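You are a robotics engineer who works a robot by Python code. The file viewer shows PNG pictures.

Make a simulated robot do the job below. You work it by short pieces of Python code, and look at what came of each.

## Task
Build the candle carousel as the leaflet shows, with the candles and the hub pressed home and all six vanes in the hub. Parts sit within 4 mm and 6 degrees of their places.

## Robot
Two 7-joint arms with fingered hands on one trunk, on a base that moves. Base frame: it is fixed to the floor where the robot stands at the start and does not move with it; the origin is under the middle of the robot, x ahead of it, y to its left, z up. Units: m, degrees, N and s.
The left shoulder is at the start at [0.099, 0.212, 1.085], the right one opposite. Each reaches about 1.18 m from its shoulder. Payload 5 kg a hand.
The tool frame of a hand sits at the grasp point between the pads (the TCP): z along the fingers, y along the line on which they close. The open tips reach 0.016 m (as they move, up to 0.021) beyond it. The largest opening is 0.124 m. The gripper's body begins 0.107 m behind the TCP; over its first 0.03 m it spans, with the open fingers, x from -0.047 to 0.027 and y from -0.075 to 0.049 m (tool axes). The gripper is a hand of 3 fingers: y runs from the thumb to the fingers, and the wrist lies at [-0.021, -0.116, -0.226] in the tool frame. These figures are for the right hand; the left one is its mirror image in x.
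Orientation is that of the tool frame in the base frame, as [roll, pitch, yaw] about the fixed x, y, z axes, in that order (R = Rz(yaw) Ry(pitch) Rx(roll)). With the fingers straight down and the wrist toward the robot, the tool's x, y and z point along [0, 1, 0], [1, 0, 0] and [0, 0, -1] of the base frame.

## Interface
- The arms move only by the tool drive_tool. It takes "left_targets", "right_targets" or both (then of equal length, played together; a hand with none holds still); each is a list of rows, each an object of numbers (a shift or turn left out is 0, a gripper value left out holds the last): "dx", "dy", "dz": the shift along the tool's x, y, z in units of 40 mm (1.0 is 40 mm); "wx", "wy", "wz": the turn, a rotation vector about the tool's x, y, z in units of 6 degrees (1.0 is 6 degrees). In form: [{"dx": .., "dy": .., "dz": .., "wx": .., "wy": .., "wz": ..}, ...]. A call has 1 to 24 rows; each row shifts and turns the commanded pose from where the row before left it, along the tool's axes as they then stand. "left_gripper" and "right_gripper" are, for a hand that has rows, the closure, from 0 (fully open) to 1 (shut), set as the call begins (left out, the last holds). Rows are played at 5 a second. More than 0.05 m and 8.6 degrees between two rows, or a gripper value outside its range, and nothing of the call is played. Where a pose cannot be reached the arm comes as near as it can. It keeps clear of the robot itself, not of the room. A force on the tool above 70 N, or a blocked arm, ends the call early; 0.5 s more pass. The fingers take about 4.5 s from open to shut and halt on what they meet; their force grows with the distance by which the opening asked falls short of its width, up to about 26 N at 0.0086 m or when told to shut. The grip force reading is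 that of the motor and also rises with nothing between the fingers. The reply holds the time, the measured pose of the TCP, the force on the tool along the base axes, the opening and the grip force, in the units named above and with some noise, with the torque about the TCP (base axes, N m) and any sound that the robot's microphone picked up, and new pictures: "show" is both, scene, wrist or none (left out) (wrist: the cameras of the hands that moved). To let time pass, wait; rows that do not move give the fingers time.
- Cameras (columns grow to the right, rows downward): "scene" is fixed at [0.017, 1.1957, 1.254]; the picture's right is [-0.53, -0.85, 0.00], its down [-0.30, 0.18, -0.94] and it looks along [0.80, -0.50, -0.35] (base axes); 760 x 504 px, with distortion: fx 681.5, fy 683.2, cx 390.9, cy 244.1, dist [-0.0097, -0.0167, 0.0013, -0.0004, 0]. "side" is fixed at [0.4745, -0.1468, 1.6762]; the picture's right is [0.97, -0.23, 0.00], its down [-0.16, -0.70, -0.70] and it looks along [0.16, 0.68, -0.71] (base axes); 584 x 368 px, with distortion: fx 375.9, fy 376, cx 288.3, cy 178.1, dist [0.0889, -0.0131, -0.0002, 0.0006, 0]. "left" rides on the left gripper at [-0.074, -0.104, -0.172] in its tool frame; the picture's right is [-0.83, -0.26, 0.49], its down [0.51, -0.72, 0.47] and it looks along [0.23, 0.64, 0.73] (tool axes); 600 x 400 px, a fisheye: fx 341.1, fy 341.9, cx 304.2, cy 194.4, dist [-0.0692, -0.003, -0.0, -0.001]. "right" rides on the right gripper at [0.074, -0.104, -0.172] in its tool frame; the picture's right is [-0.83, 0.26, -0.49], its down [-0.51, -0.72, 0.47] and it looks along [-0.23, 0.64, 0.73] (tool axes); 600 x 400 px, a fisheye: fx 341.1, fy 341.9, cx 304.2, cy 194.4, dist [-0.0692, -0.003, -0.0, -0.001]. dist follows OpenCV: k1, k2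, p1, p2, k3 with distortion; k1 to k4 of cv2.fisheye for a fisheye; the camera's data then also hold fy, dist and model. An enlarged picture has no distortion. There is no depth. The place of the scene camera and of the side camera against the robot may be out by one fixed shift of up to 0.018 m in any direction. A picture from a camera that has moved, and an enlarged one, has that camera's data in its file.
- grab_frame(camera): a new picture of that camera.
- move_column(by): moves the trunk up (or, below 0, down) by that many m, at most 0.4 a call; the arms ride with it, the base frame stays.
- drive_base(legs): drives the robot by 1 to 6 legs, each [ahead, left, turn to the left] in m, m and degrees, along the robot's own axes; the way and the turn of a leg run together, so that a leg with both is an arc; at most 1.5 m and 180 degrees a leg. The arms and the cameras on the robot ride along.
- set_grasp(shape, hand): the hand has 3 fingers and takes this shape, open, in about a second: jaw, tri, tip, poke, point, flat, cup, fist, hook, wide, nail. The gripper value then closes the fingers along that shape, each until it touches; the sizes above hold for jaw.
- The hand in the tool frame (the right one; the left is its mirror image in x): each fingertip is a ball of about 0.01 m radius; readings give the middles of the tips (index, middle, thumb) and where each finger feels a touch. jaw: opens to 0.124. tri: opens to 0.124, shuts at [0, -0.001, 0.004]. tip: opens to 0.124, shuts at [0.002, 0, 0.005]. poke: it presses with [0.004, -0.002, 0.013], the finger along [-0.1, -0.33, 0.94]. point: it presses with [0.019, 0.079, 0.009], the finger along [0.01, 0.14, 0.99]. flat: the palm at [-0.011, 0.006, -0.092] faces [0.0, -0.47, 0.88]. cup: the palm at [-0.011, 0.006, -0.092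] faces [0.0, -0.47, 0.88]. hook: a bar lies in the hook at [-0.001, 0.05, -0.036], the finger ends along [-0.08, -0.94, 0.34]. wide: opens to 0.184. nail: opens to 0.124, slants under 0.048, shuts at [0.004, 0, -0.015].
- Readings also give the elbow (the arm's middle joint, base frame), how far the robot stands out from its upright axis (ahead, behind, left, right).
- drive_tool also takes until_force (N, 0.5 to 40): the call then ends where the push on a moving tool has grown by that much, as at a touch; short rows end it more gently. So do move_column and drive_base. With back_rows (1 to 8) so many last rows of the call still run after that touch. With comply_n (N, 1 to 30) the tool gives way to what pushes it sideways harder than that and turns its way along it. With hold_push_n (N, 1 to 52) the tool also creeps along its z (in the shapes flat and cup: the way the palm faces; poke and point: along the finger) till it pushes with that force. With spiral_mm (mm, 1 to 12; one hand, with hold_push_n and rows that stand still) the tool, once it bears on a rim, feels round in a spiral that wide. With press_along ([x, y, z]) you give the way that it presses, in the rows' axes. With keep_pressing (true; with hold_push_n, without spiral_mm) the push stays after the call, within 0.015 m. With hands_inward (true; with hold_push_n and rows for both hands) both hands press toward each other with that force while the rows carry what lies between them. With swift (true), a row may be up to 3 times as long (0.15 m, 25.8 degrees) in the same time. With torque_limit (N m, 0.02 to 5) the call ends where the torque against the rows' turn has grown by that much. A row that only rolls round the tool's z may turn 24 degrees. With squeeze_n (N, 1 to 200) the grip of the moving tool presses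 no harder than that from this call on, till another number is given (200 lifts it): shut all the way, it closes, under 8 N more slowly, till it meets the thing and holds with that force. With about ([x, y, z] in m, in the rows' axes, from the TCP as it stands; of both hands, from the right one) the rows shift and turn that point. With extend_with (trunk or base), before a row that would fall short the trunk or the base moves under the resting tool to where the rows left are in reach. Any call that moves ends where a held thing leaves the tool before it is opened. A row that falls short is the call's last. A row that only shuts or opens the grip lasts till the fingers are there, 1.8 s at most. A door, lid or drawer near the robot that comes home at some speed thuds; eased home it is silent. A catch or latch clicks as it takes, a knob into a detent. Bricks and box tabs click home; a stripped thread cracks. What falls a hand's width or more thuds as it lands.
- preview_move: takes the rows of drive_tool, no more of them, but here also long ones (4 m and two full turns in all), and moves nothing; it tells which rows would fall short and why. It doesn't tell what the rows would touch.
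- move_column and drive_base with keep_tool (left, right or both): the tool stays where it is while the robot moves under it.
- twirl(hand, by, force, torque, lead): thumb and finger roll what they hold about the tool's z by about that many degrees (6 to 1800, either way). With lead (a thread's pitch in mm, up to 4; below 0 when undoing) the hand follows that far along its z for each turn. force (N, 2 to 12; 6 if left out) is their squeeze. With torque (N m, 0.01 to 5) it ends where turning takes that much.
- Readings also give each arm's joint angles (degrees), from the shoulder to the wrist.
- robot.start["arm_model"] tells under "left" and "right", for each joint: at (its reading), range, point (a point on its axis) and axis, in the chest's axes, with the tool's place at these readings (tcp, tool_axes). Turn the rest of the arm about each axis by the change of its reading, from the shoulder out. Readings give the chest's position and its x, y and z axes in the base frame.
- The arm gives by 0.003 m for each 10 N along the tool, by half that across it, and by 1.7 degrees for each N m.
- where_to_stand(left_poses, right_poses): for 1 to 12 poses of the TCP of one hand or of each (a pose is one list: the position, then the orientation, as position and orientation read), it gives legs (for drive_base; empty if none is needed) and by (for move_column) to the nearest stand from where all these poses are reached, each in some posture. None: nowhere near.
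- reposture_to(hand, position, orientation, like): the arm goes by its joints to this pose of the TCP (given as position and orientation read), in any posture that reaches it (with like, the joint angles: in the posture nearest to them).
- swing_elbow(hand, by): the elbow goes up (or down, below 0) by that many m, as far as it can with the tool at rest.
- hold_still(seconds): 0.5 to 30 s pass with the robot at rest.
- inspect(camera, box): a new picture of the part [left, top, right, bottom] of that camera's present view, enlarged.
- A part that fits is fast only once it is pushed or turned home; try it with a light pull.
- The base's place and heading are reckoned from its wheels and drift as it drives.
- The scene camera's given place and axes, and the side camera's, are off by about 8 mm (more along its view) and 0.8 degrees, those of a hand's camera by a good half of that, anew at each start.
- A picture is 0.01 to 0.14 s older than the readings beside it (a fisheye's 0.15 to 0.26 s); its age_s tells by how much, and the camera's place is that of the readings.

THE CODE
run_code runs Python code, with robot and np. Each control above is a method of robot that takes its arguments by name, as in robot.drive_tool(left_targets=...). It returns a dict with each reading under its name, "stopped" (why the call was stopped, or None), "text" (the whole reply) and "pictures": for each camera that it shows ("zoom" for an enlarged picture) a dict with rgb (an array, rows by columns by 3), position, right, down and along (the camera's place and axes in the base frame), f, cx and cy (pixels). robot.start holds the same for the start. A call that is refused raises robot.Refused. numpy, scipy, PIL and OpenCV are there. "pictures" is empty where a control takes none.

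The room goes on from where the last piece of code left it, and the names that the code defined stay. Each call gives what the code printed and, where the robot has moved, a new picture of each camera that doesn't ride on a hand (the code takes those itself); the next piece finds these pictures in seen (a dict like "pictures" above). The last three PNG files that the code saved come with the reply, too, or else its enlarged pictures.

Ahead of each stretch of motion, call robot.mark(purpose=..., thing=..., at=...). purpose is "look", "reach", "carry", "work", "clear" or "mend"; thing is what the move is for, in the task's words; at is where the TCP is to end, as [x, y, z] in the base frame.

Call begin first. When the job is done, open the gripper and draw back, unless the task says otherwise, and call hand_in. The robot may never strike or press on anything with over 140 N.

Request:
begin()

```text
The code runs in /workdir/runs/start0.
time: 0.0
left_position: [0.544, 0.6475, 1.1282]
left_orientation: [-180.0, -0.1, 90.0]
left_force: [0.6, 0.3, -0.1]
left_moment: [0.01, 0.01, 0.01]
left_finger_gap: 0.1236
left_grip_force: 0.0
left_shape: jaw
left_fingertips: [[-0.0089, 0.0707, 0.0037], [0.0162, 0.0703, 0.0049], [-0.0005, -0.0723, 0.0018]]
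left_joint angles: [39.9, 80.1, 42.9, 104.0, 84.1, -100.9, 7.3]
left_elbow: [0.1283, 0.687, 1.0284]
right_position: [0.6589, 0.0501, 1.0911]
right_orientation: [-180.0, 0.0, 90.0]
right_force: [0.8, 0.0, 0.1]
right_moment: [0.0, 0.0, 0.03]
right_finger_gap: 0.1234
right_grip_force: 0.1
right_shape: jaw
right_fingertips: [[0.0089, 0.0707, 0.0034], [-0.0164, 0.0725, 0.0049], [-0.0002, -0.0724, 0.0016]]
right_joint angles: [127.0, 22.0, -59.9, 115.0, 63.3, -115.2, 77.9]
right_elbow: [0.5554, -0.3606, 1.1087]
trunk travel left (down, up): [-0.273, 0.29]
robot x, y, heading: [0.0009, -0.0029, -0.2]
stands out: [0.754, 0.297, 0.774, 0.448]
chest position: [0.0839, 0.0004, 1.0969]
chest axes: [[0.8065, 0.0, -0.5912], [0.0, 1.0, 0.0], [0.5912, 0.0, 0.8065]]
at 0 s; pictures: scene, side
```

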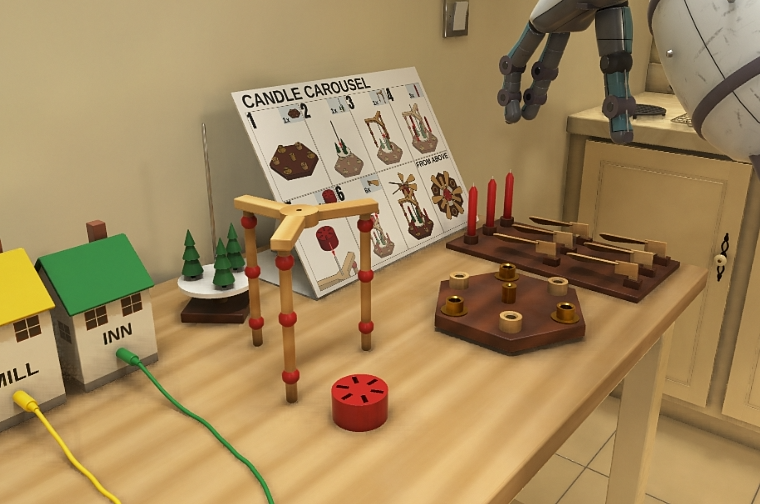

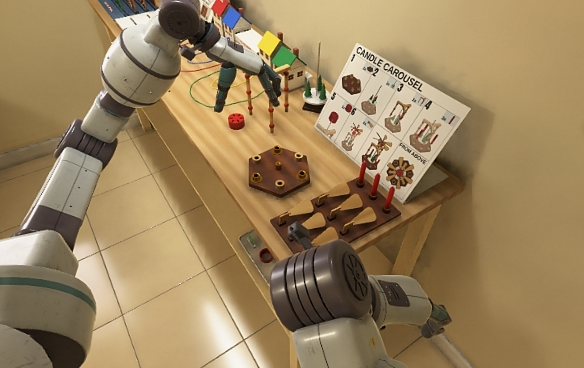

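```python
from PIL import Image
import cv2
def save(p,name):
    Image.fromarray(p['rgb']).save(name)
def zoom(cam,box,name=None):
    r=robot.inspect(camera=cam,box=box)
    p=r['pictures']['zoom']
    if name: save(p,name)
    return p
print(robot.start.keys())
z1=zoom('scene',[225,55,485,305],'a.png')
z2=zoom('side',[305,35,480,215],'b.png')
print({k:(v if k!='rgb' else v.shape) for k,v in z1.items()})
print(robot.start['arm_model'])
```

```text
dict_keys(['stopped', 'text', 'time', 'left_position', 'left_orientation', 'left_force', 'left_moment', 'left_finger_gap', 'left_grip_force', 'left_shape', 'left_fingertips', 'left_joint angles', 'left_elbow', 'right_position', 'right_orientation', 'right_force', 'right_moment', 'right_finger_gap', 'right_grip_force', 'right_shape', 'right_fingertips', 'right_joint angles', 'right_elbow', 'trunk travel left (down, up)', 'robot x, y, heading', 'stands out', 'chest position', 'chest axes', 'pictures', 'arm_model'])
{'position': array([0.017 , 1.1957, 1.254 ]), 'right': array([-0.5291, -0.8485,  0.    ]), 'down': array([-0.2962,  0.1847, -0.9371]), 'along': array([ 0.7952, -0.4959, -0.349 ]), 'f': 1375.7, 'cx': 452.5, 'cy': 381.8, 'age_s': 0.045, 'rgb': (505, 760, 3)}
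{'left': {'at': [39.92, 80.05, 42.94, 104.01, 84.06, -100.87, 7.27], 'range': [[-66.0, 170.0], [-23.0, 147.0], [-147.0, 147.0], [2.0, 144.0], [-164.0, 164.0], [-115.0, 115.0], [-172.0, 172.0]], 'point': [[0.02, 0.1279, 0.0], [0.02, 0.2117, 0.0], [0.0359, 0.3531, -0.019], [0.0777, 0.6872, -0.028], [0.0969, 0.7049, 0.1154], [0.127, 0.6676, 0.4119], [0.1796, 0.6676, 0.396]], 'axis': [[0.0, -1.0, 0.0], [0.7669, 0.0, 0.6417], [-0.1108, -0.985, 0.1325], [0.9852, -0.1264, -0.1159], [-0.1002, 0.1243, -0.9872], [-0.0365, -0.992, -0.1212], [-0.9576, 0.0, 0.2883]], 'slides': [False, False, False, False, False, False, False], 'tcp': [0.3537, 0.6463, 0.2984], 'tool_axes': [[0.0001, 1.0, 0.0001], [0.8065, -0.0001, 0.5913], [0.5913, 0.0, -0.8065]]}, 'right': {'at': [127.03, 21.98, -59.88, 115.0, 63.34, -115.17, 77.95], 'range': [[-66.0, 170.0], [-23.0, 147.0], [-147.0, 147.0], [2.0, 144.0], [-164.0, 164.0], [-115.0, 115.0], [-172.0, 172.0]], 'point': [[0.02, -0.128, 0.0], [0.02, -0.2117, 0.0], [0.1262, -0.2655, 0.0801], [0.3726, -0.362, 0.2886], [0.3462, -0.2369, 0.3587], [0.2403, 0.0289, 0.4499], [0.293, 0.0289, 0.4341]], 'axis': [[0.0, -1.0, 0.0], [0.6023, 0.0, -0.7983], [0.7403, -0.3743, 0.5585], [-0.6709, -0.4654, 0.5774], [-0.3525, 0.8851, 0.3038], [0.2821, -0.2091, 0.9363], [0.9575, -0.0001, -0.2885]], 'slides': [False, False, False, False, False, False, False], 'tcp': [0.467, 0.0502, 0.3365], 'tool_axes': [[0.0002, 1.0, 0.0003], [0.8066, -0.0003, 0.5911], [0.5911, 0.0001, -0.8066]]}}
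at 0 s; pictures: a.png, b.png
```

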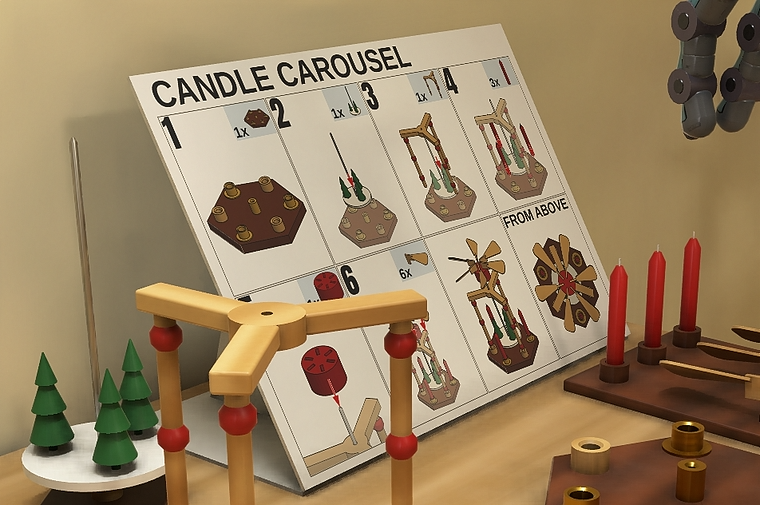

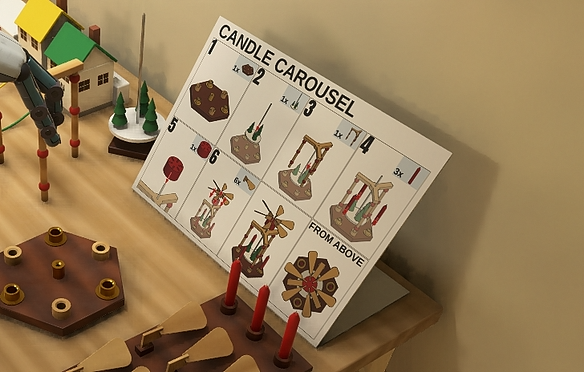

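```python
z=zoom('scene',[285,90,410,185],'a.png')
z=zoom('scene',[355,75,475,165],'b.png')
z=zoom('scene',[355,150,485,265],'c.png')
```

```text
at 0 s; pictures: a.png, b.png, c.png
```

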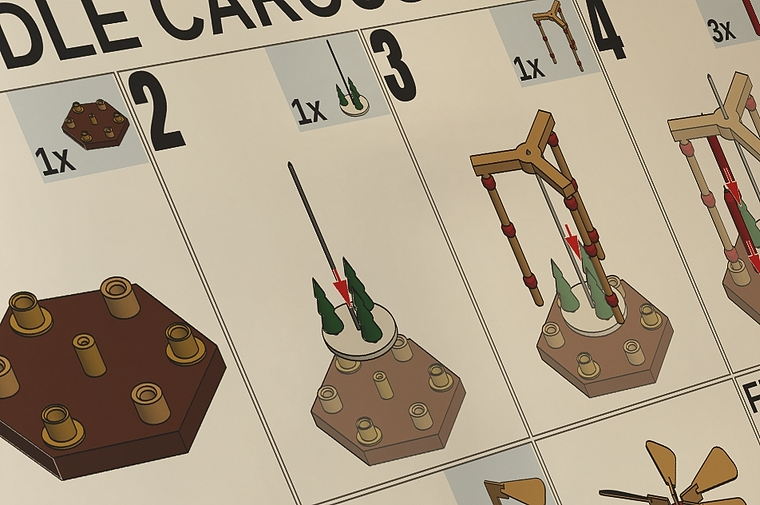

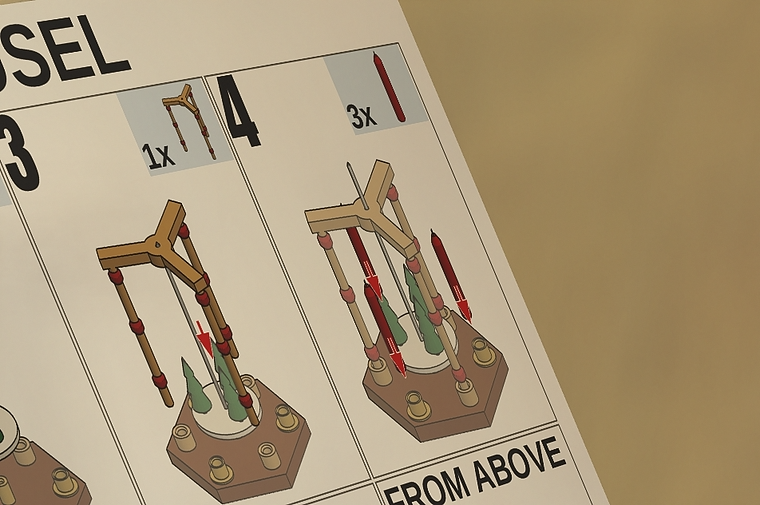

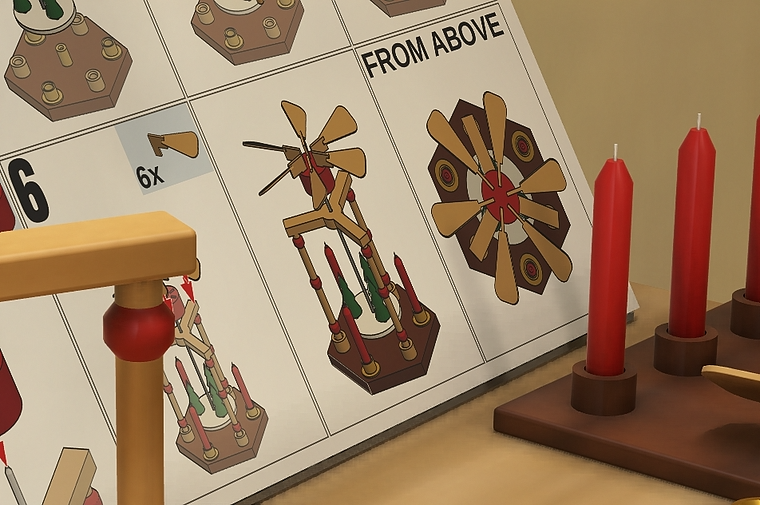

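```python
z=zoom('side',[315,85,380,155],'a.png')
z=zoom('side',[355,125,430,195],'b.png')
z=zoom('scene',[295,175,410,280],'c.png')
```

```text
at 0 s; pictures: a.png, b.png, c.png
```

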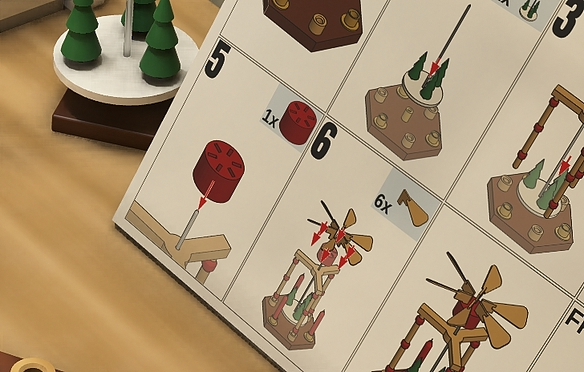

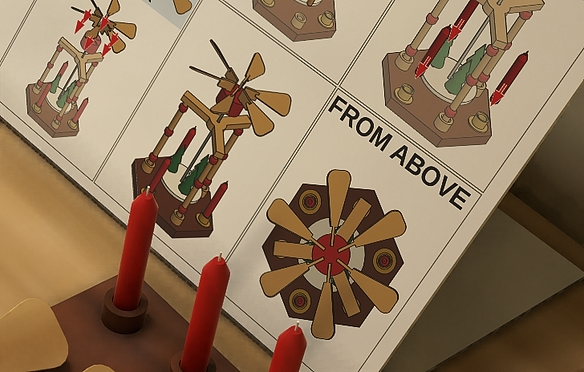

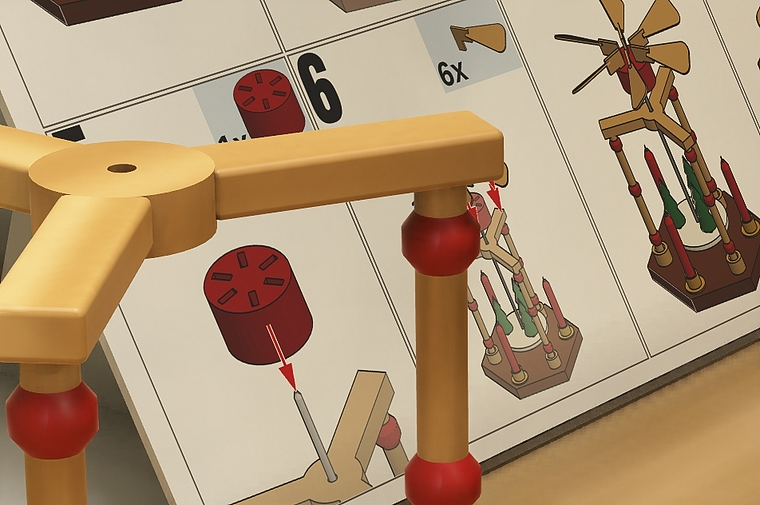

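```python
z=zoom('scene',[425,245,595,360],'a.png')
z=zoom('scene',[440,160,690,315],'b.png')
z=zoom('side',[255,145,415,260],'c.png')
```

```text
at 0 s; pictures: a.png, b.png, c.png
```

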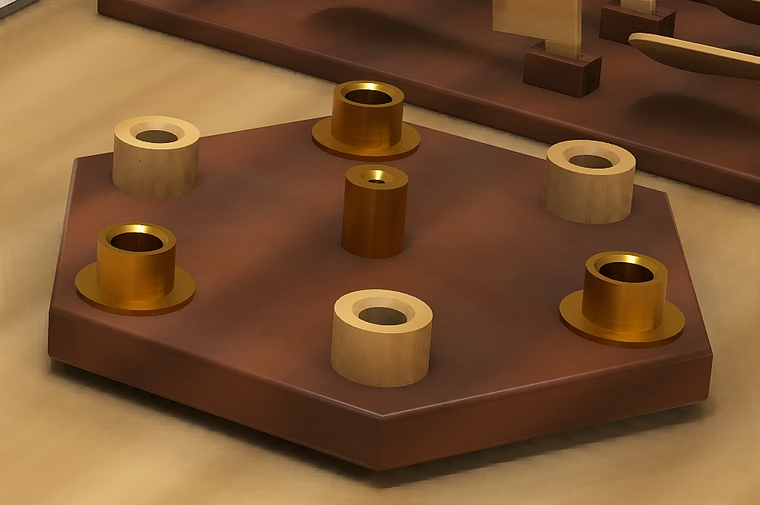

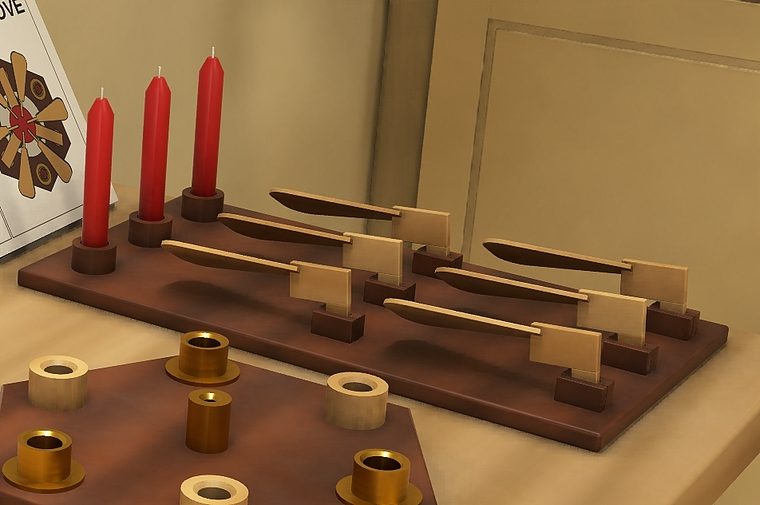

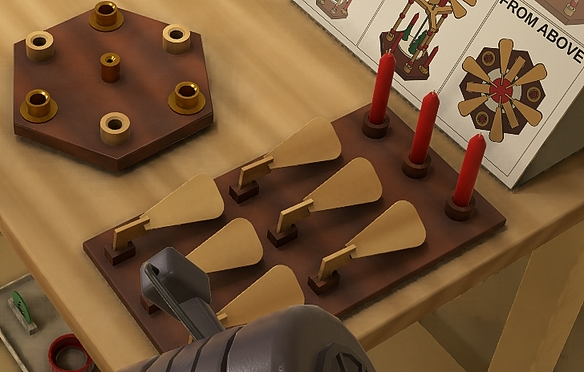

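```python
L0=robot.grab_frame(camera='left')['pictures']['left'];save(L0,'a.png')
R0=robot.grab_frame(camera='right')['pictures']['right'];save(R0,'b.png')
z=zoom('scene',[160,110,420,440],'c.png')
print({k:(v if k!='rgb' else v.shape) for k,v in L0.items()})
```

```text
{'position': array([0.4401, 0.5728, 1.2994]), 'right': array([-0.2617, -0.8301, -0.4924]), 'down': array([-0.7217,  0.5071, -0.4712]), 'along': array([ 0.6409,  0.232 , -0.7317]), 'f': 341.1, 'cx': 304.2, 'cy': 194.4, 'fy': 341.9, 'dist': array([-0.0692, -0.003 , -0.    , -0.001 ]), 'model': 'fisheye', 'age_s': 0.189, 'rgb': (400, 600, 3)}
at 0 s; pictures: a.png, b.png, c.png
```

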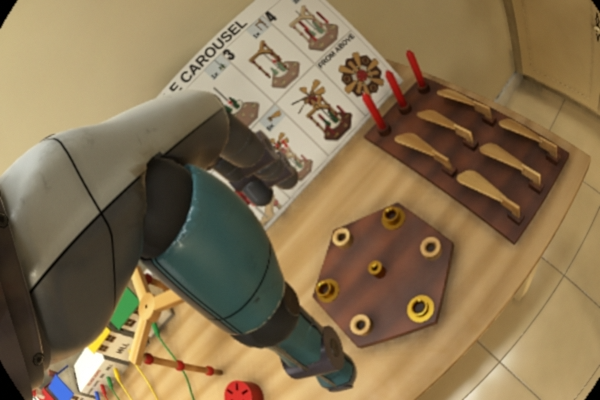

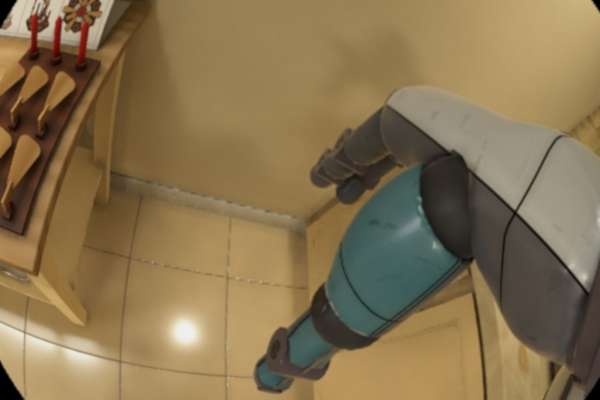

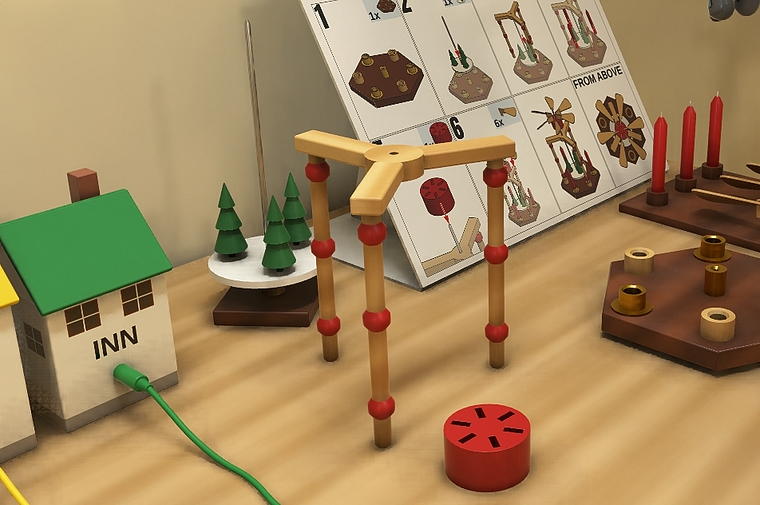

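```python
P={}
def Z(key,cam,box,name=None):
    p=zoom(cam,box,name); p['cam']=cam
    r=robot.last if hasattr(robot,'last') else None
    P[key]=p
    return p
Z('sc_base','scene',[425,245,595,360],'a.png')
Z('sd_base','side',[235,140,330,200],'b.png')
Z('L0_base','left',[275,195,500,350],'c.png')
for k in P: print(k,{a:(v if a!='rgb' else v.shape) for a,v in P[k].items()})
```

```text
sc_base {'position': array([0.017 , 1.1957, 1.254 ]), 'right': array([-0.5291, -0.8485,  0.    ]), 'down': array([-0.2962,  0.1847, -0.9371]), 'along': array([ 0.7952, -0.4959, -0.349 ]), 'f': 2994.6, 'cx': -144.0, 'cy': -3.8, 'age_s': 0.045, 'rgb': (505, 760, 3), 'cam': 'scene'}
sd_base {'position': array([ 0.4745, -0.1468,  1.6762]), 'right': array([ 0.9743, -0.2253,  0.    ]), 'down': array([-0.161 , -0.6962, -0.6996]), 'along': array([ 0.1576,  0.6816, -0.7146]), 'f': 2315.6, 'cx': 327.5, 'cy': 236.0, 'age_s': 0.019, 'rgb': (372, 584, 3), 'cam': 'side'}
L0_base {'position': array([0.4401, 0.5728, 1.2994]), 'right': array([-0.2617, -0.8301, -0.4924]), 'down': array([-0.7217,  0.5071, -0.4712]), 'along': array([ 0.6409,  0.232 , -0.7317]), 'f': 710.2, 'cx': 66.4, 'cy': 87.7, 'age_s': 0.189, 'rgb': (600, 600, 3), 'cam': 'left'}
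at 0 s; pictures: a.png, b.png, c.png
```

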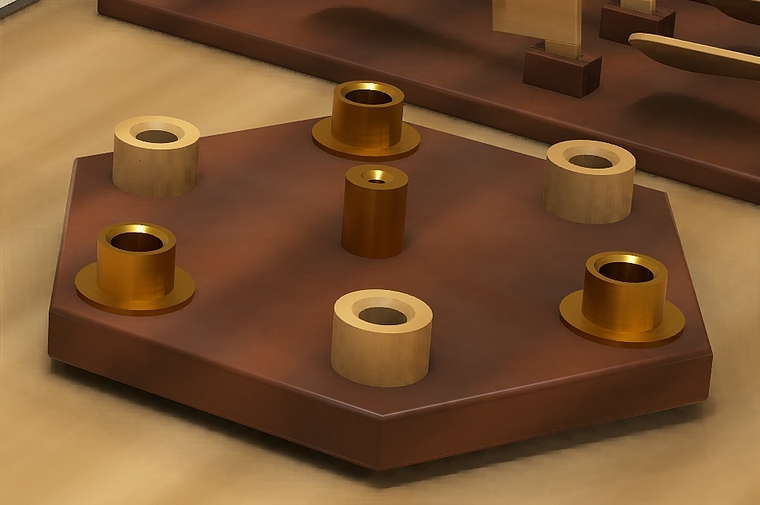

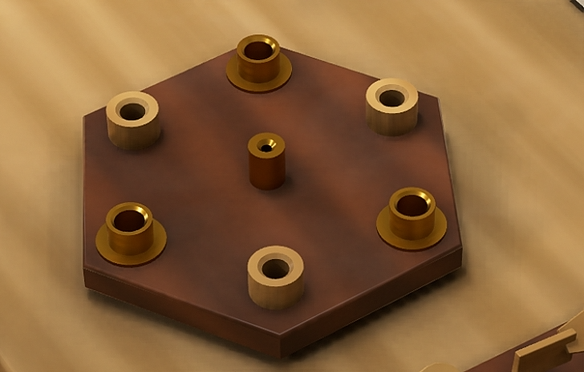

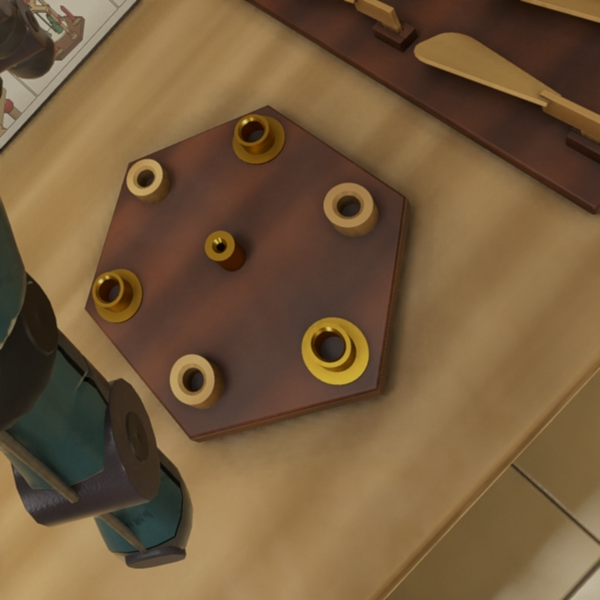

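```python
from scipy.spatial.transform import Rotation as Rot
from scipy.optimize import least_squares
np.set_printoptions(precision=4,suppress=True,linewidth=160)
def camR(p):
    M=np.array([p['right'],p['down'],p['along']]).T
    u,s,vt=np.linalg.svd(M); return u@vt
def ray0(p,uv):
    d=camR(p)@np.array([(uv[0]-p['cx'])/p['f'],(uv[1]-p['cy'])/p['f'],1]); return p['position'],d/np.linalg.norm(d)
def tri_rays(rs):
    A=np.zeros((3,3));b=np.zeros(3)
    for o,d in rs:
        M=np.eye(3)-np.outer(d,d);A+=M;b+=M@o
    X=np.linalg.solve(A,b)
    return X,[np.linalg.norm(np.cross(X-o,d)) for o,d in rs]
OBS={}
def ob(key,**kw):
    for n,uv in kw.items(): OBS.setdefault(n,{})[key]=uv
ob('sc_base',B1=(368,93),W1=(590.5,158),B2=(626,266),W2=(382,309),B3=(136.5,237),W3=(156.5,132),C=(376,177))
ob('sd_base',B3=(258,47),W3=(391.5,94),B1=(412,202),W1=(276,265),B2=(130,218),W2=(132.5,108),C=(266,145))
ob('L0_base',B1=(251,131),W1=(348,206),B2=(330,345),W2=(192,378),B3=(108,290),W3=(145,177),C=(220,246))
for n,o in OBS.items():
    print(n,*tri_rays([ray0(P[k],uv) for k,uv in o.items()]))
Z('sc_frame','scene',[215,185,395,410],'a.png')
Z('sd_frame','side',[215,30,345,145],'b.png')
Z('sc_rotor','scene',[160,115,280,330],'c.png')
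```

```text
B1 [0.6811 0.5962 0.8995] [np.float64(0.007616470995855849), np.float64(0.010735416471048694), np.float64(0.0032985345680544274)]
W1 [0.6092 0.5709 0.8984] [np.float64(0.008089506752611622), np.float64(0.011574160961048588), np.float64(0.004105932855509966)]
B2 [0.5484 0.6166 0.8981] [np.float64(0.00712280122102502), np.float64(0.011835558587111626), np.float64(0.005439963950350967)]
W2 [0.5631 0.6926 0.8978] [np.float64(0.006465221027323481), np.float64(0.011198519025461491), np.float64(0.005042500039855294)]
B3 [0.6329 0.7228 0.8985] [np.float64(0.006241591221770633), np.float64(0.010969191415555307), np.float64(0.004785519061036165)]
W3 [0.6906 0.6721 0.8992] [np.float64(0.006848622765994262), np.float64(0.010683386191447528), np.float64(0.003937701767423663)]
C [0.621  0.6451 0.9041] [np.float64(0.006993771512471813), np.float64(0.010877869483671346), np.float64(0.004150457062812353)]
at 0 s; pictures: a.png, b.png, c.png
```

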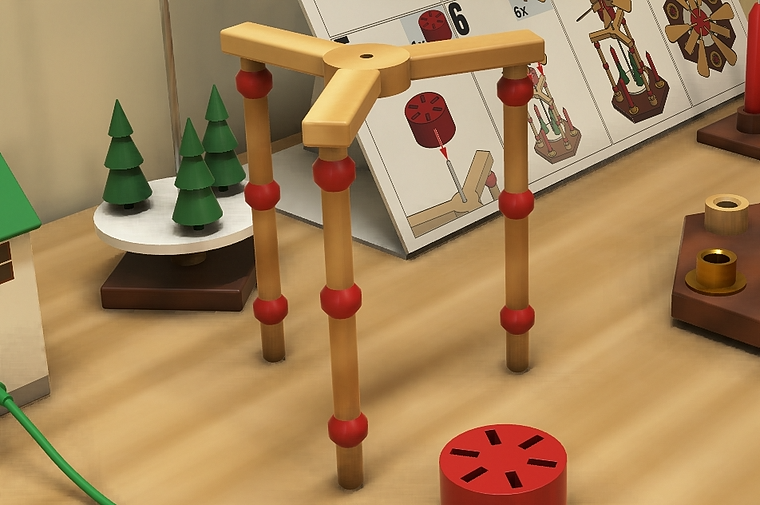

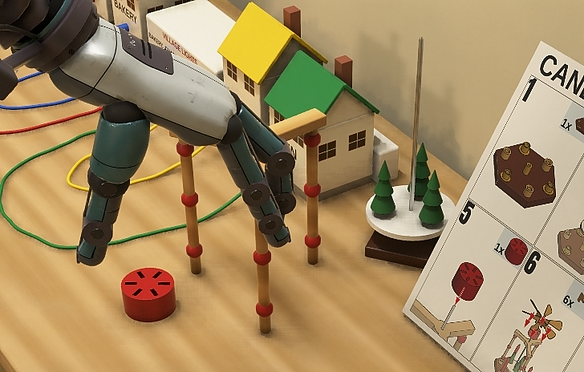

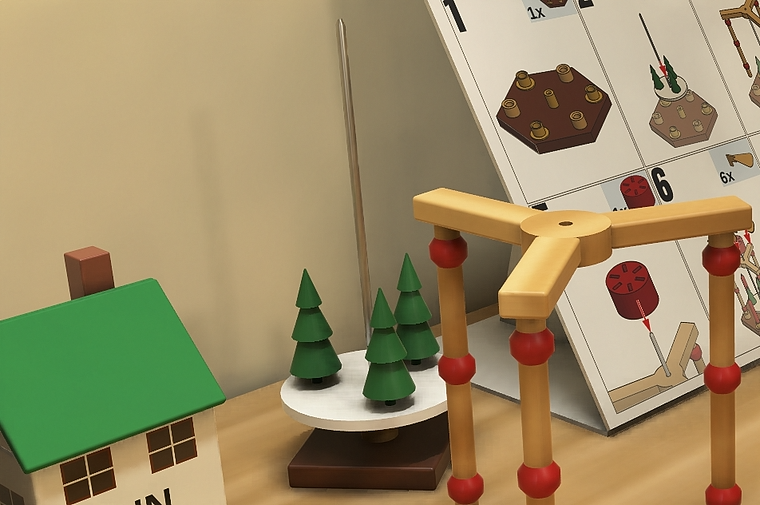

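```python
Z('sc_tray','scene',[440,160,690,315],'a.png')
Z('sd_tray','side',[262,150,412,255],'b.png')
Z('L0_tray','left',[350,40,580,250],'c.png')
```

```text
at 0 s; pictures: a.png, b.png, c.png
```

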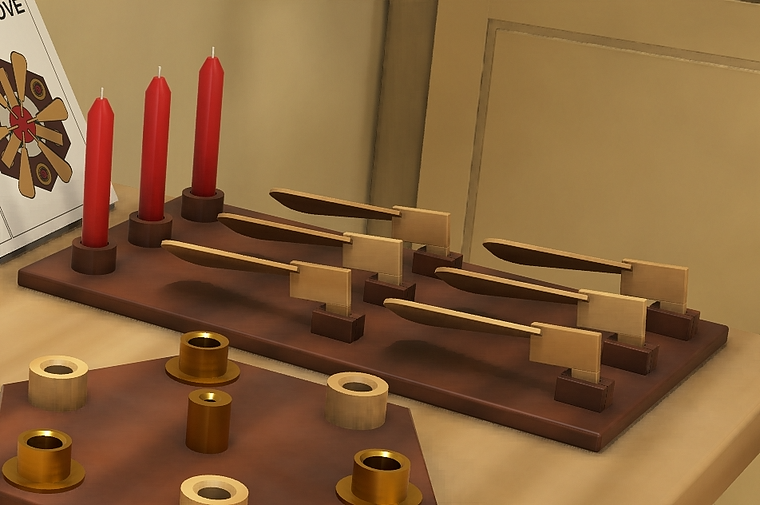

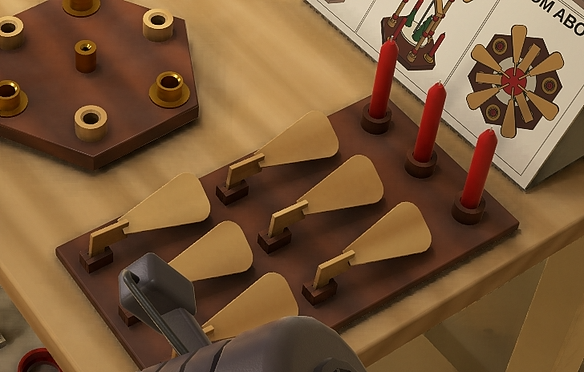

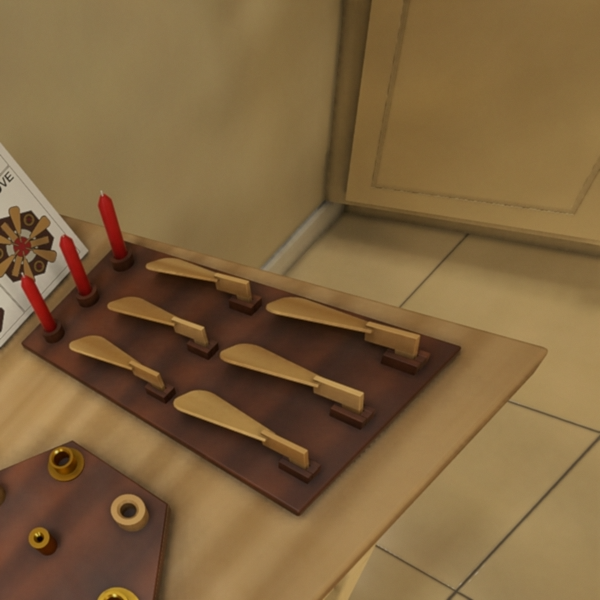

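```python
Z('R0_tray','right',[0,0,150,200],'a.png')
Z('L0_hub','left',[110,260,280,400],'b.png')
Z('L0_leaf','left',[200,0,430,200],'c.png')
```

```text
at 0 s; pictures: a.png, b.png, c.png
```

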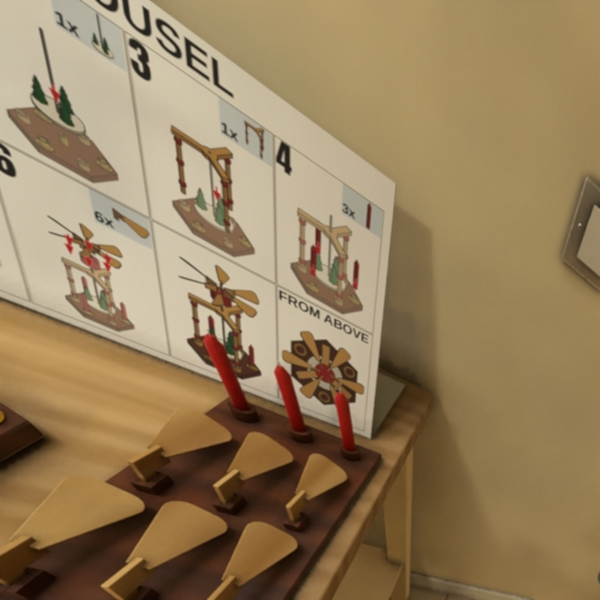

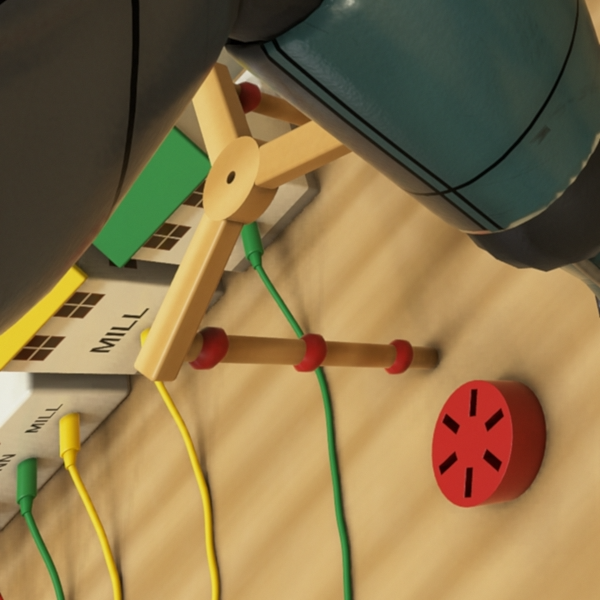

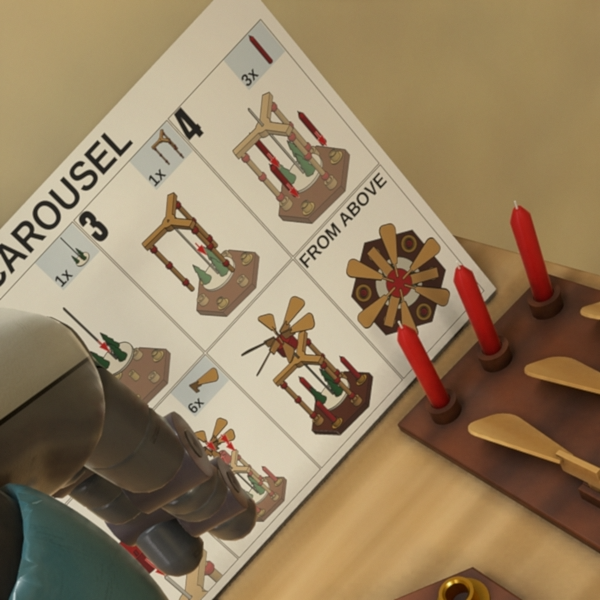

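```python
def Rm(rpy): return Rot.from_euler('xyz',rpy,degrees=True).as_matrix()
def proj0(p,X):
    c=camR(p).T@(np.array(X)-p['position']); return np.array([p['cx']+p['f']*c[0]/c[2],p['cy']+p['f']*c[1]/c[2]]),c[2]
S0=robot.start
def tipsW(S,h):
    return np.array(S[h+'_position'])+np.array(S[h+'_fingertips'])@Rm(S[h+'_orientation']).T
print(tipsW(S0,'left'))
for key,cam,box,nm in [('sc_tip','scene',[485,60,650,160],'a.png'),('sd_tip','side',[205,65,295,120],'b.png'),('L0_tip','left',[200,130,400,400],'c.png')]:
    p=Z(key,cam,box)
    im=p['rgb'].copy()
    for X in tipsW(S0,'left'):
        uv,d=proj0(p,X); cv2.circle(im,tuple(int(round(v)) for v in uv),int(0.01*p['f']/d),(255,255,0),1); print(key,uv,0.01*p['f']/d)
    Image.fromarray(im).save(nm)
```

```text
[[0.6147 0.6386 1.1245]
 [0.6143 0.6637 1.1233]
 [0.4717 0.647  1.1264]]
sc_tip [181.2915 246.0429] 39.1629995255522
sc_tip [107.0578 259.4809] 39.78021974051209
sc_tip [603.7369 331.2542] 46.00843577302149
sd_tip [436.4054 267.6992] 25.774075021774657
sd_tip [423.029  234.4101] 25.29895368151711
sd_tip [ 63.3209 300.1052] 26.276111918656827
L0_tip [275.1903 100.3779] 24.815985029498226
L0_tip [227.2449 133.8298] 24.207471836872298
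L0_tip [369.5433 497.5625] 38.59539094674442
at 0 s; pictures: a.png, b.png, c.png
```

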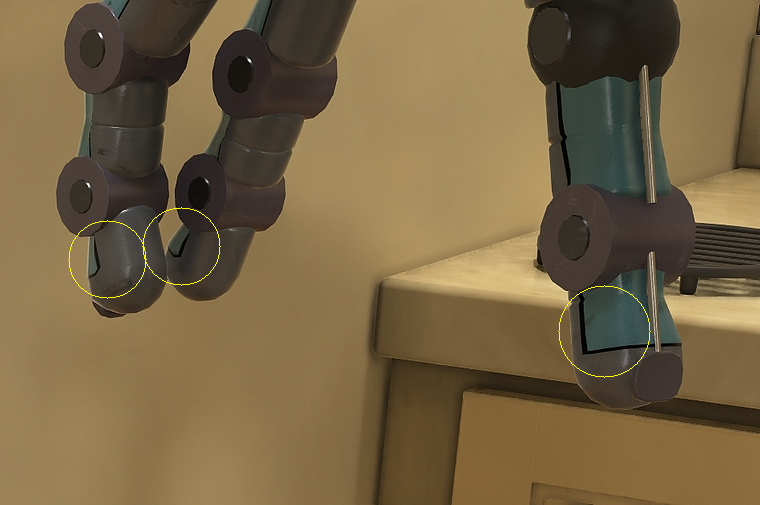

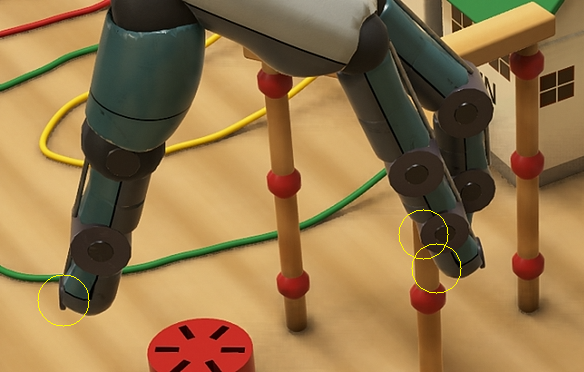

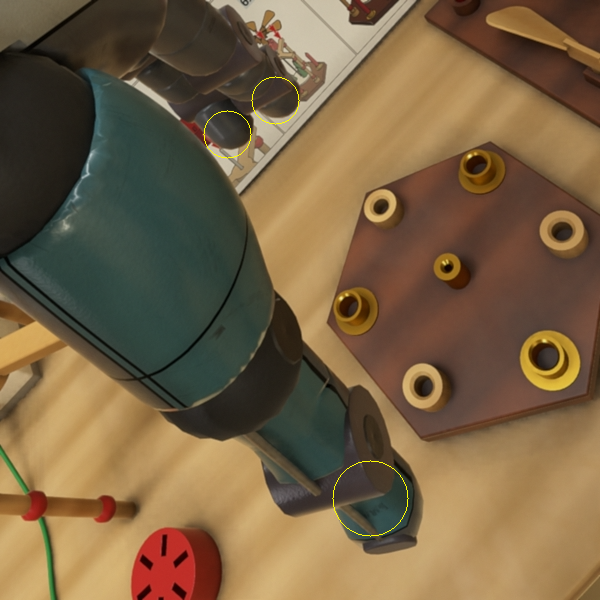

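```python
z1['cam']='scene';z2['cam']='side';P['sc_leaf']=z1;P['sd_leaf']=z2
ob('sc_tray',K1=(102,98),K2=(159.5,77),K3=(213,57),T1=(19,271),T2=(600,436),T3=(728,326))
ob('sd_tray',K1=(390.5,42),K2=(438,84),K3=(490,130),T2=(56,249),T4=(519,223))
ob('L0_tray',K3=(104,197),K2=(64,237),K1=(25,277),T1=(23,344),T2=(299,513),T3=(461,347))
ob('L0_leaf',K3=(518,208),K2=(461,267),K1=(402,326),T1=(399,425),G31=(293,258),G21=(206,352),G22=(321,467),G40=(261,20),G41=(378,165))
ob('R0_tray',K1=(208,336),K2=(279,366),K3=(339,393),T4=(381,455),G31=(276,284),G21=(151,218),G41=(372,333),G40=(384,202))
ob('sc_leaf',G40=(508,57),G41=(565,193),G31=(499,213),G21=(423,236))
ob('sc_frame',H=(503,459),FH=(366.5,56),Fa1=(334,174),Fa2=(341,300),Fa3=(348,430),Fb1=(254,84),Fb2=(262,195),Fb3=(270,310),Fc2=(516.5,203),Fc3=(517.5,319))
ob('sd_frame',H=(148,283),Fa1=(185,149),Fa2=(190,199),Fa3=(194,250),Fb1=(313,138),Fb2=(312,190),Fb3=(312,241),Fc2=(262,258),Fc3=(264,309),ST=(420,37),Tr1=(422,143),Tr2=(385,160),Tr3=(435,169))
ob('L0_hub',H=(471,443),FH=(231,177.5),Fa1=(209,348),Fa2=(311,353),Fa3=(400,357))
ob('sc_rotor',ST=(341,18),Tr1=(305,268),Tr2=(380,288),Tr3=(407,253))
tw=tipsW(S0,'left')
FIX=[('sc_tip',tw[0],(205,264),.002),('sc_tip',tw[1],(127,277),.002),('sc_tip',tw[2],(621,363),.002),('sd_tip',tw[0],(460,255),.002),('sd_tip',tw[2],(89,290),.002),('L0_tip',tw[0],(278,97),.0015),('L0_tip',tw[1],(229,127),.0015),('L0_tip',tw[2],(383,500),.002)]
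CAMS=['scene','side','left','right']
CAL={c:np.zeros(6) for c in CAMS}
def pose(p,cal=None):
    c=(cal or CAL)[p['cam']]
    if '_R' not in p: p['_R']=camR(p)
    R=p['_R']
    return p['position']+R@c[:3],R@Rot.from_rotvec(c[3:]).as_matrix()
def proj(p,X,cal=None):
    o,R=pose(p,cal); c=(np.array(X)-o)@R
    return np.stack([p['cx']+p['f']*c[...,0]/c[...,2],p['cy']+p['f']*c[...,1]/c[...,2]],-1)
def depth(p,X):
    o,R=pose(p); return ((np.array(X)-o)@R)[...,2]
def ray(p,uv):
    if isinstance(p,str): p=P[p]
    o,R=pose(p); d=R@np.array([(uv[0]-p['cx'])/p['f'],(uv[1]-p['cy'])/p['f'],1]); return o,d/np.linalg.norm(d)
def tri(o): return tri_rays([ray(k,uv) for k,uv in o.items()])
def onz(p,uv,z):
    o,d=ray(p,uv); return o+d*(z-o[2])/d[2]
LEVEL=[['B1','B2','B3'],['W1','W2','W3'],['K1','K2','K3'],['T1','T2','T3','T4'],['Fa2','Fb2','Fc2'],['Fa3','Fb3','Fc3'],['Tr1','Tr2','Tr3']]
VERT=[['Fa1','Fa2','Fa3'],['Fb1','Fb2','Fb3'],['Fc2','Fc3']]
PT={}
def BA(verbose=True):
    names=[n for n,o in OBS.items() if len({tuple(np.round(P[k]['position'],2)) for k in o})>1]
    x0=np.concatenate([CAL[c] for c in CAMS]+[tri(OBS[n])[0] for n in names])
    idx={n:i for i,n in enumerate(names)}
    bykey={}
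    for n in names:
        for k,uv in OBS[n].items(): bykey.setdefault(k,[]).append((idx[n],uv))
    bykey={k:(np.array([a for a,b in v]),np.array([b for a,b in v],float)) for k,v in bykey.items()}
    def res(x):
        cal={c:x[6*i:6*i+6] for i,c in enumerate(CAMS)}; X=x[24:].reshape(-1,3); r=[]
        for k,(ii,uv) in bykey.items(): r.append(((proj(P[k],X[ii],cal)-uv)/P[k].get('sig',1.0)).ravel())
        for k,W,uv,s in FIX: r.append((proj(P[k],W,cal)-uv)*np.linalg.norm(W-P[k]['position'])/P[k]['f']/s)
        for c in CAMS:
            sp,sr=(0.01,0.012) if c in('scene','side') else (0.003,0.006)
            r.append(cal[c][:3]/sp); r.append(cal[c][3:]/sr)
        for g in LEVEL:
            z=X[[idx[n] for n in g],2]; r.append((z-z.mean())/0.0003)
        for g in VERT:
            z=X[[idx[n] for n in g],:2]; r.append(((z-z.mean(0))/0.0003).ravel())
        return np.concatenate(r)
    s=least_squares(res,x0,loss='soft_l1',x_scale=0.001)
    for i,c in enumerate(CAMS): CAL[c]=s.x[6*i:6*i+6]
    X=s.x[24:].reshape(-1,3)
    cov=np.linalg.pinv(s.jac.T@s.jac); sd=np.sqrt(np.diag(cov))
    for i,c in enumerate(CAMS): print(c,CAL[c][:3]*1000,np.degrees(CAL[c][3:]),'sd',sd[6*i:6*i+3]*1000,np.degrees(sd[6*i+3:6*i+6]))
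    for n in names:
        PT[n]=X[idx[n]]
        if verbose and not n.startswith('_'): print(n,PT[n],(sd[24+3*idx[n]:27+3*idx[n]]*1000).round(1),{k:round(float(np.linalg.norm(proj(P[k],PT[n])-uv)),1) for k,uv in OBS[n].items()})
BA()
```

```text
scene [ 4.588  -8.1646  1.068 ] [-0.2694 -0.5387 -0.5033] sd [3.9753 2.0872 4.7435] [0.1206 0.2695 0.1418]
side [ -9.5113  -0.1956 -12.5299] [-0.4584  0.0552  0.1768] sd [4.9871 3.4108 5.7637] [0.1726 0.2572 0.224 ]
left [-1.2287  3.906   2.7882] [ 0.5121 -0.148   0.5665] sd [1.1965 1.36   1.5119] [0.2053 0.1976 0.2212]
right [-0.7045 -0.8419 10.5882] [-0.1387 -0.0482 -0.1999] sd [2.7293 2.4453 4.0412] [0.2986 0.2916 0.257 ]
B1 [0.6793 0.5971 0.8996] [1.4 1.2 1.8] {'sc_base': 0.2, 'sd_base': 0.3, 'L0_base': 0.5}
W1 [0.607  0.5719 0.8991] [1.2 1.1 1.8] {'sc_base': 0.6, 'sd_base': 0.7, 'L0_base': 0.2}
B2 [0.5462 0.6174 0.8996] [1.1 1.1 1.8] {'sc_base': 0.6, 'sd_base': 0.1, 'L0_base': 1.2}
W2 [0.5609 0.6928 0.8993] [1.1 1.1 1.8] {'sc_base': 0.1, 'sd_base': 0.7, 'L0_base': 0.5}
B3 [0.6307 0.723  0.8996] [1.3 1.3 1.8] {'sc_base': 0.0, 'sd_base': 0.3, 'L0_base': 0.3}
W3 [0.6887 0.6729 0.8993] [1.5 1.3 1.8] {'sc_base': 0.1, 'sd_base': 0.6, 'L0_base': 0.7}
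C [0.6188 0.6459 0.9051] [1.2 1.1 1.8] {'sc_base': 0.2, 'sd_base': 0.4, 'L0_base': 0.2}
K1 [0.8397 0.5354 0.9661] [2.3 1.7 1.7] {'sc_tray': 0.3, 'sd_tray': 1.1, 'L0_tray': 0.2, 'L0_leaf': 1.8, 'R0_tray': 1.1}
K2 [0.8573 0.4825 0.9661] [2.5 1.9 1.7] {'sc_tray': 0.5, 'sd_tray': 0.6, 'L0_tray': 0.4, 'L0_leaf': 1.4, 'R0_tray': 0.3}
K3 [0.8752 0.4296 0.9661] [2.7 2.  1.7] {'sc_tray': 0.2, 'sd_tray': 0.7, 'L0_tray': 1.3, 'L0_leaf': 0.8, 'R0_tray': 0.6}
T1 [0.8584 0.5711 0.8698] [2.6 1.8 2.1] {'sc_tray': 0.5, 'L0_tray': 1.2, 'L0_leaf': 0.2}
T2 [0.5571 0.4695 0.8698] [1.4 1.5 2.1] {'sc_tray': 0.2, 'sd_tray': 0.3, 'L0_tray': 0.4}
T3 [0.6118 0.3092 0.8699] [2.2 2.5 2.1] {'sc_tray': 0.7, 'L0_tray': 0.4}
T4 [0.912  0.4118 0.8698] [3.1 2.3 2.1] {'sd_tray': 0.3, 'R0_tray': 0.7}
G31 [0.9589 0.5716 0.9866] [3.2 2.1 1.8] {'L0_leaf': 0.5, 'R0_tray': 0.5, 'sc_leaf': 0.6}
G21 [0.9237 0.6651 0.9871] [3.1 2.  1.8] {'L0_leaf': 0.6, 'R0_tray': 0.2, 'sc_leaf': 0.6}
G40 [1.0548 0.5019 1.1003] [4.1 2.6 1.6] {'L0_leaf': 0.3, 'R0_tray': 6.0, 'sc_leaf': 0.7}
G41 [0.994  0.4793 0.9868] [3.5 2.3 1.8] {'L0_leaf': 0.8, 'R0_tray': 0.4, 'sc_leaf': 0.8}
H [0.5258 0.9153 0.8906] [1.7 2.1 2. ] {'sc_frame': 0.4, 'sd_frame': 1.3, 'L0_hub': 0.2}
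FH [0.6451 0.9197 1.0433] [1.8 2.2 1.3] {'sc_frame': 0.1, 'L0_hub': 0.1}
Fa1 [0.584  0.9633 1.015 ] [1.8 2.4 1.4] {'sc_frame': 0.4, 'sd_frame': 0.5, 'L0_hub': 1.0}
Fa2 [0.584  0.9632 0.955 ] [1.8 2.4 1.7] {'sc_frame': 0.2, 'sd_frame': 0.4, 'L0_hub': 0.4}
Fa3 [0.584  0.9632 0.8896] [1.9 2.4 2. ] {'sc_frame': 0.3, 'sd_frame': 0.6, 'L0_hub': 0.5}
Fb1 [0.7135 0.9511 1.015 ] [2.2 2.5 1.5] {'sc_frame': 0.4, 'sd_frame': 1.5}
Fb2 [0.7134 0.9511 0.955 ] [2.2 2.5 1.7] {'sc_frame': 0.1, 'sd_frame': 0.5}
Fb3 [0.7134 0.9511 0.8896] [2.2 2.5 2. ] {'sc_frame': 0.2, 'sd_frame': 0.5}
Fc2 [0.638  0.8447 0.9551] [1.6 1.8 1.7] {'sc_frame': 0.4, 'sd_frame': 0.8}
Fc3 [0.638  0.8448 0.8897] [1.7 1.9 2. ] {'sc_frame': 0.2, 'sd_frame': 0.6}
ST [0.8259 0.9596 1.1086] [2.6 2.8 1.3] {'sd_frame': 0.5, 'sc_rotor': 0.2}
Tr1 [0.8444 0.9862 0.9731] [2.9 2.9 1.7] {'sd_frame': 0.9, 'sc_rotor': 0.6}
Tr2 [0.7952 0.9611 0.9731] [2.6 2.7 1.7] {'sd_frame': 0.3, 'sc_rotor': 0.4}
Tr3 [0.8418 0.9307 0.9731] [2.7 2.7 1.7] {'sd_frame': 0.6, 'sc_rotor': 0.2}
at 0 s; pictures: none, as the robot has not moved
```

```python
del OBS['G40']['R0_tray']
Z('sc_hub','scene',[315,365,405,440],'a.png')
Z('sc_vane','scene',[555,230,685,305],'b.png')
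Z('sc_rot2','scene',[165,215,275,330],'c.png')
```

```text
at 0 s; pictures: a.png, b.png, c.png
```

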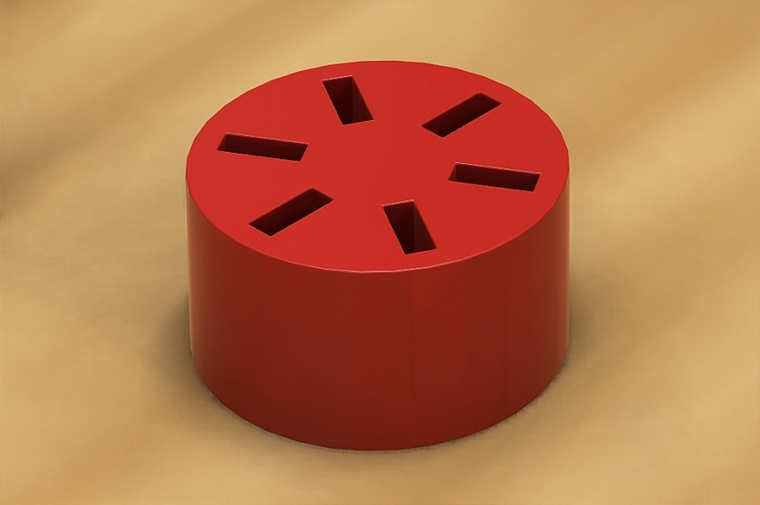

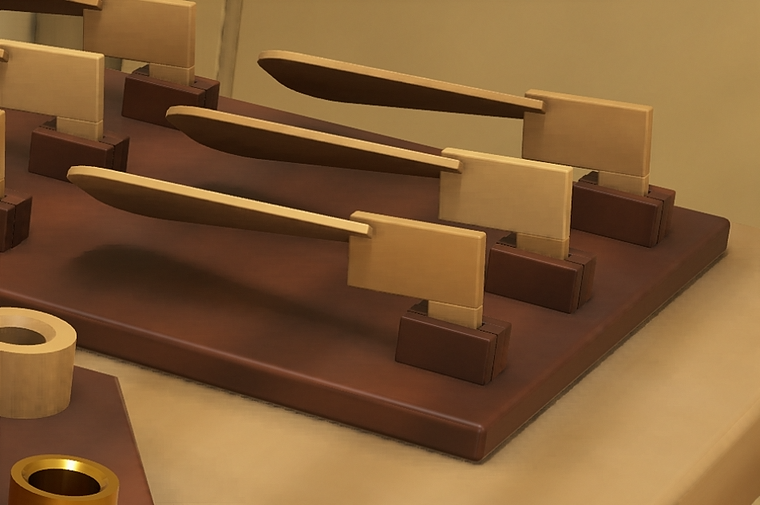

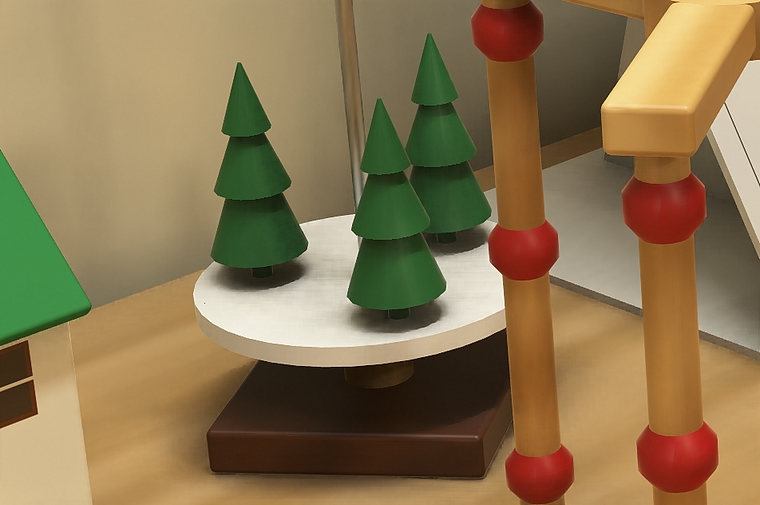

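```python
Z('sd_vane','side',[295,178,385,235],'a.png')
Z('L0_vane','left',[450,135,550,235],'b.png')
Z('sc_vane2','scene',[485,205,605,275],'c.png')
```

```text
at 0 s; pictures: a.png, b.png, c.png
```

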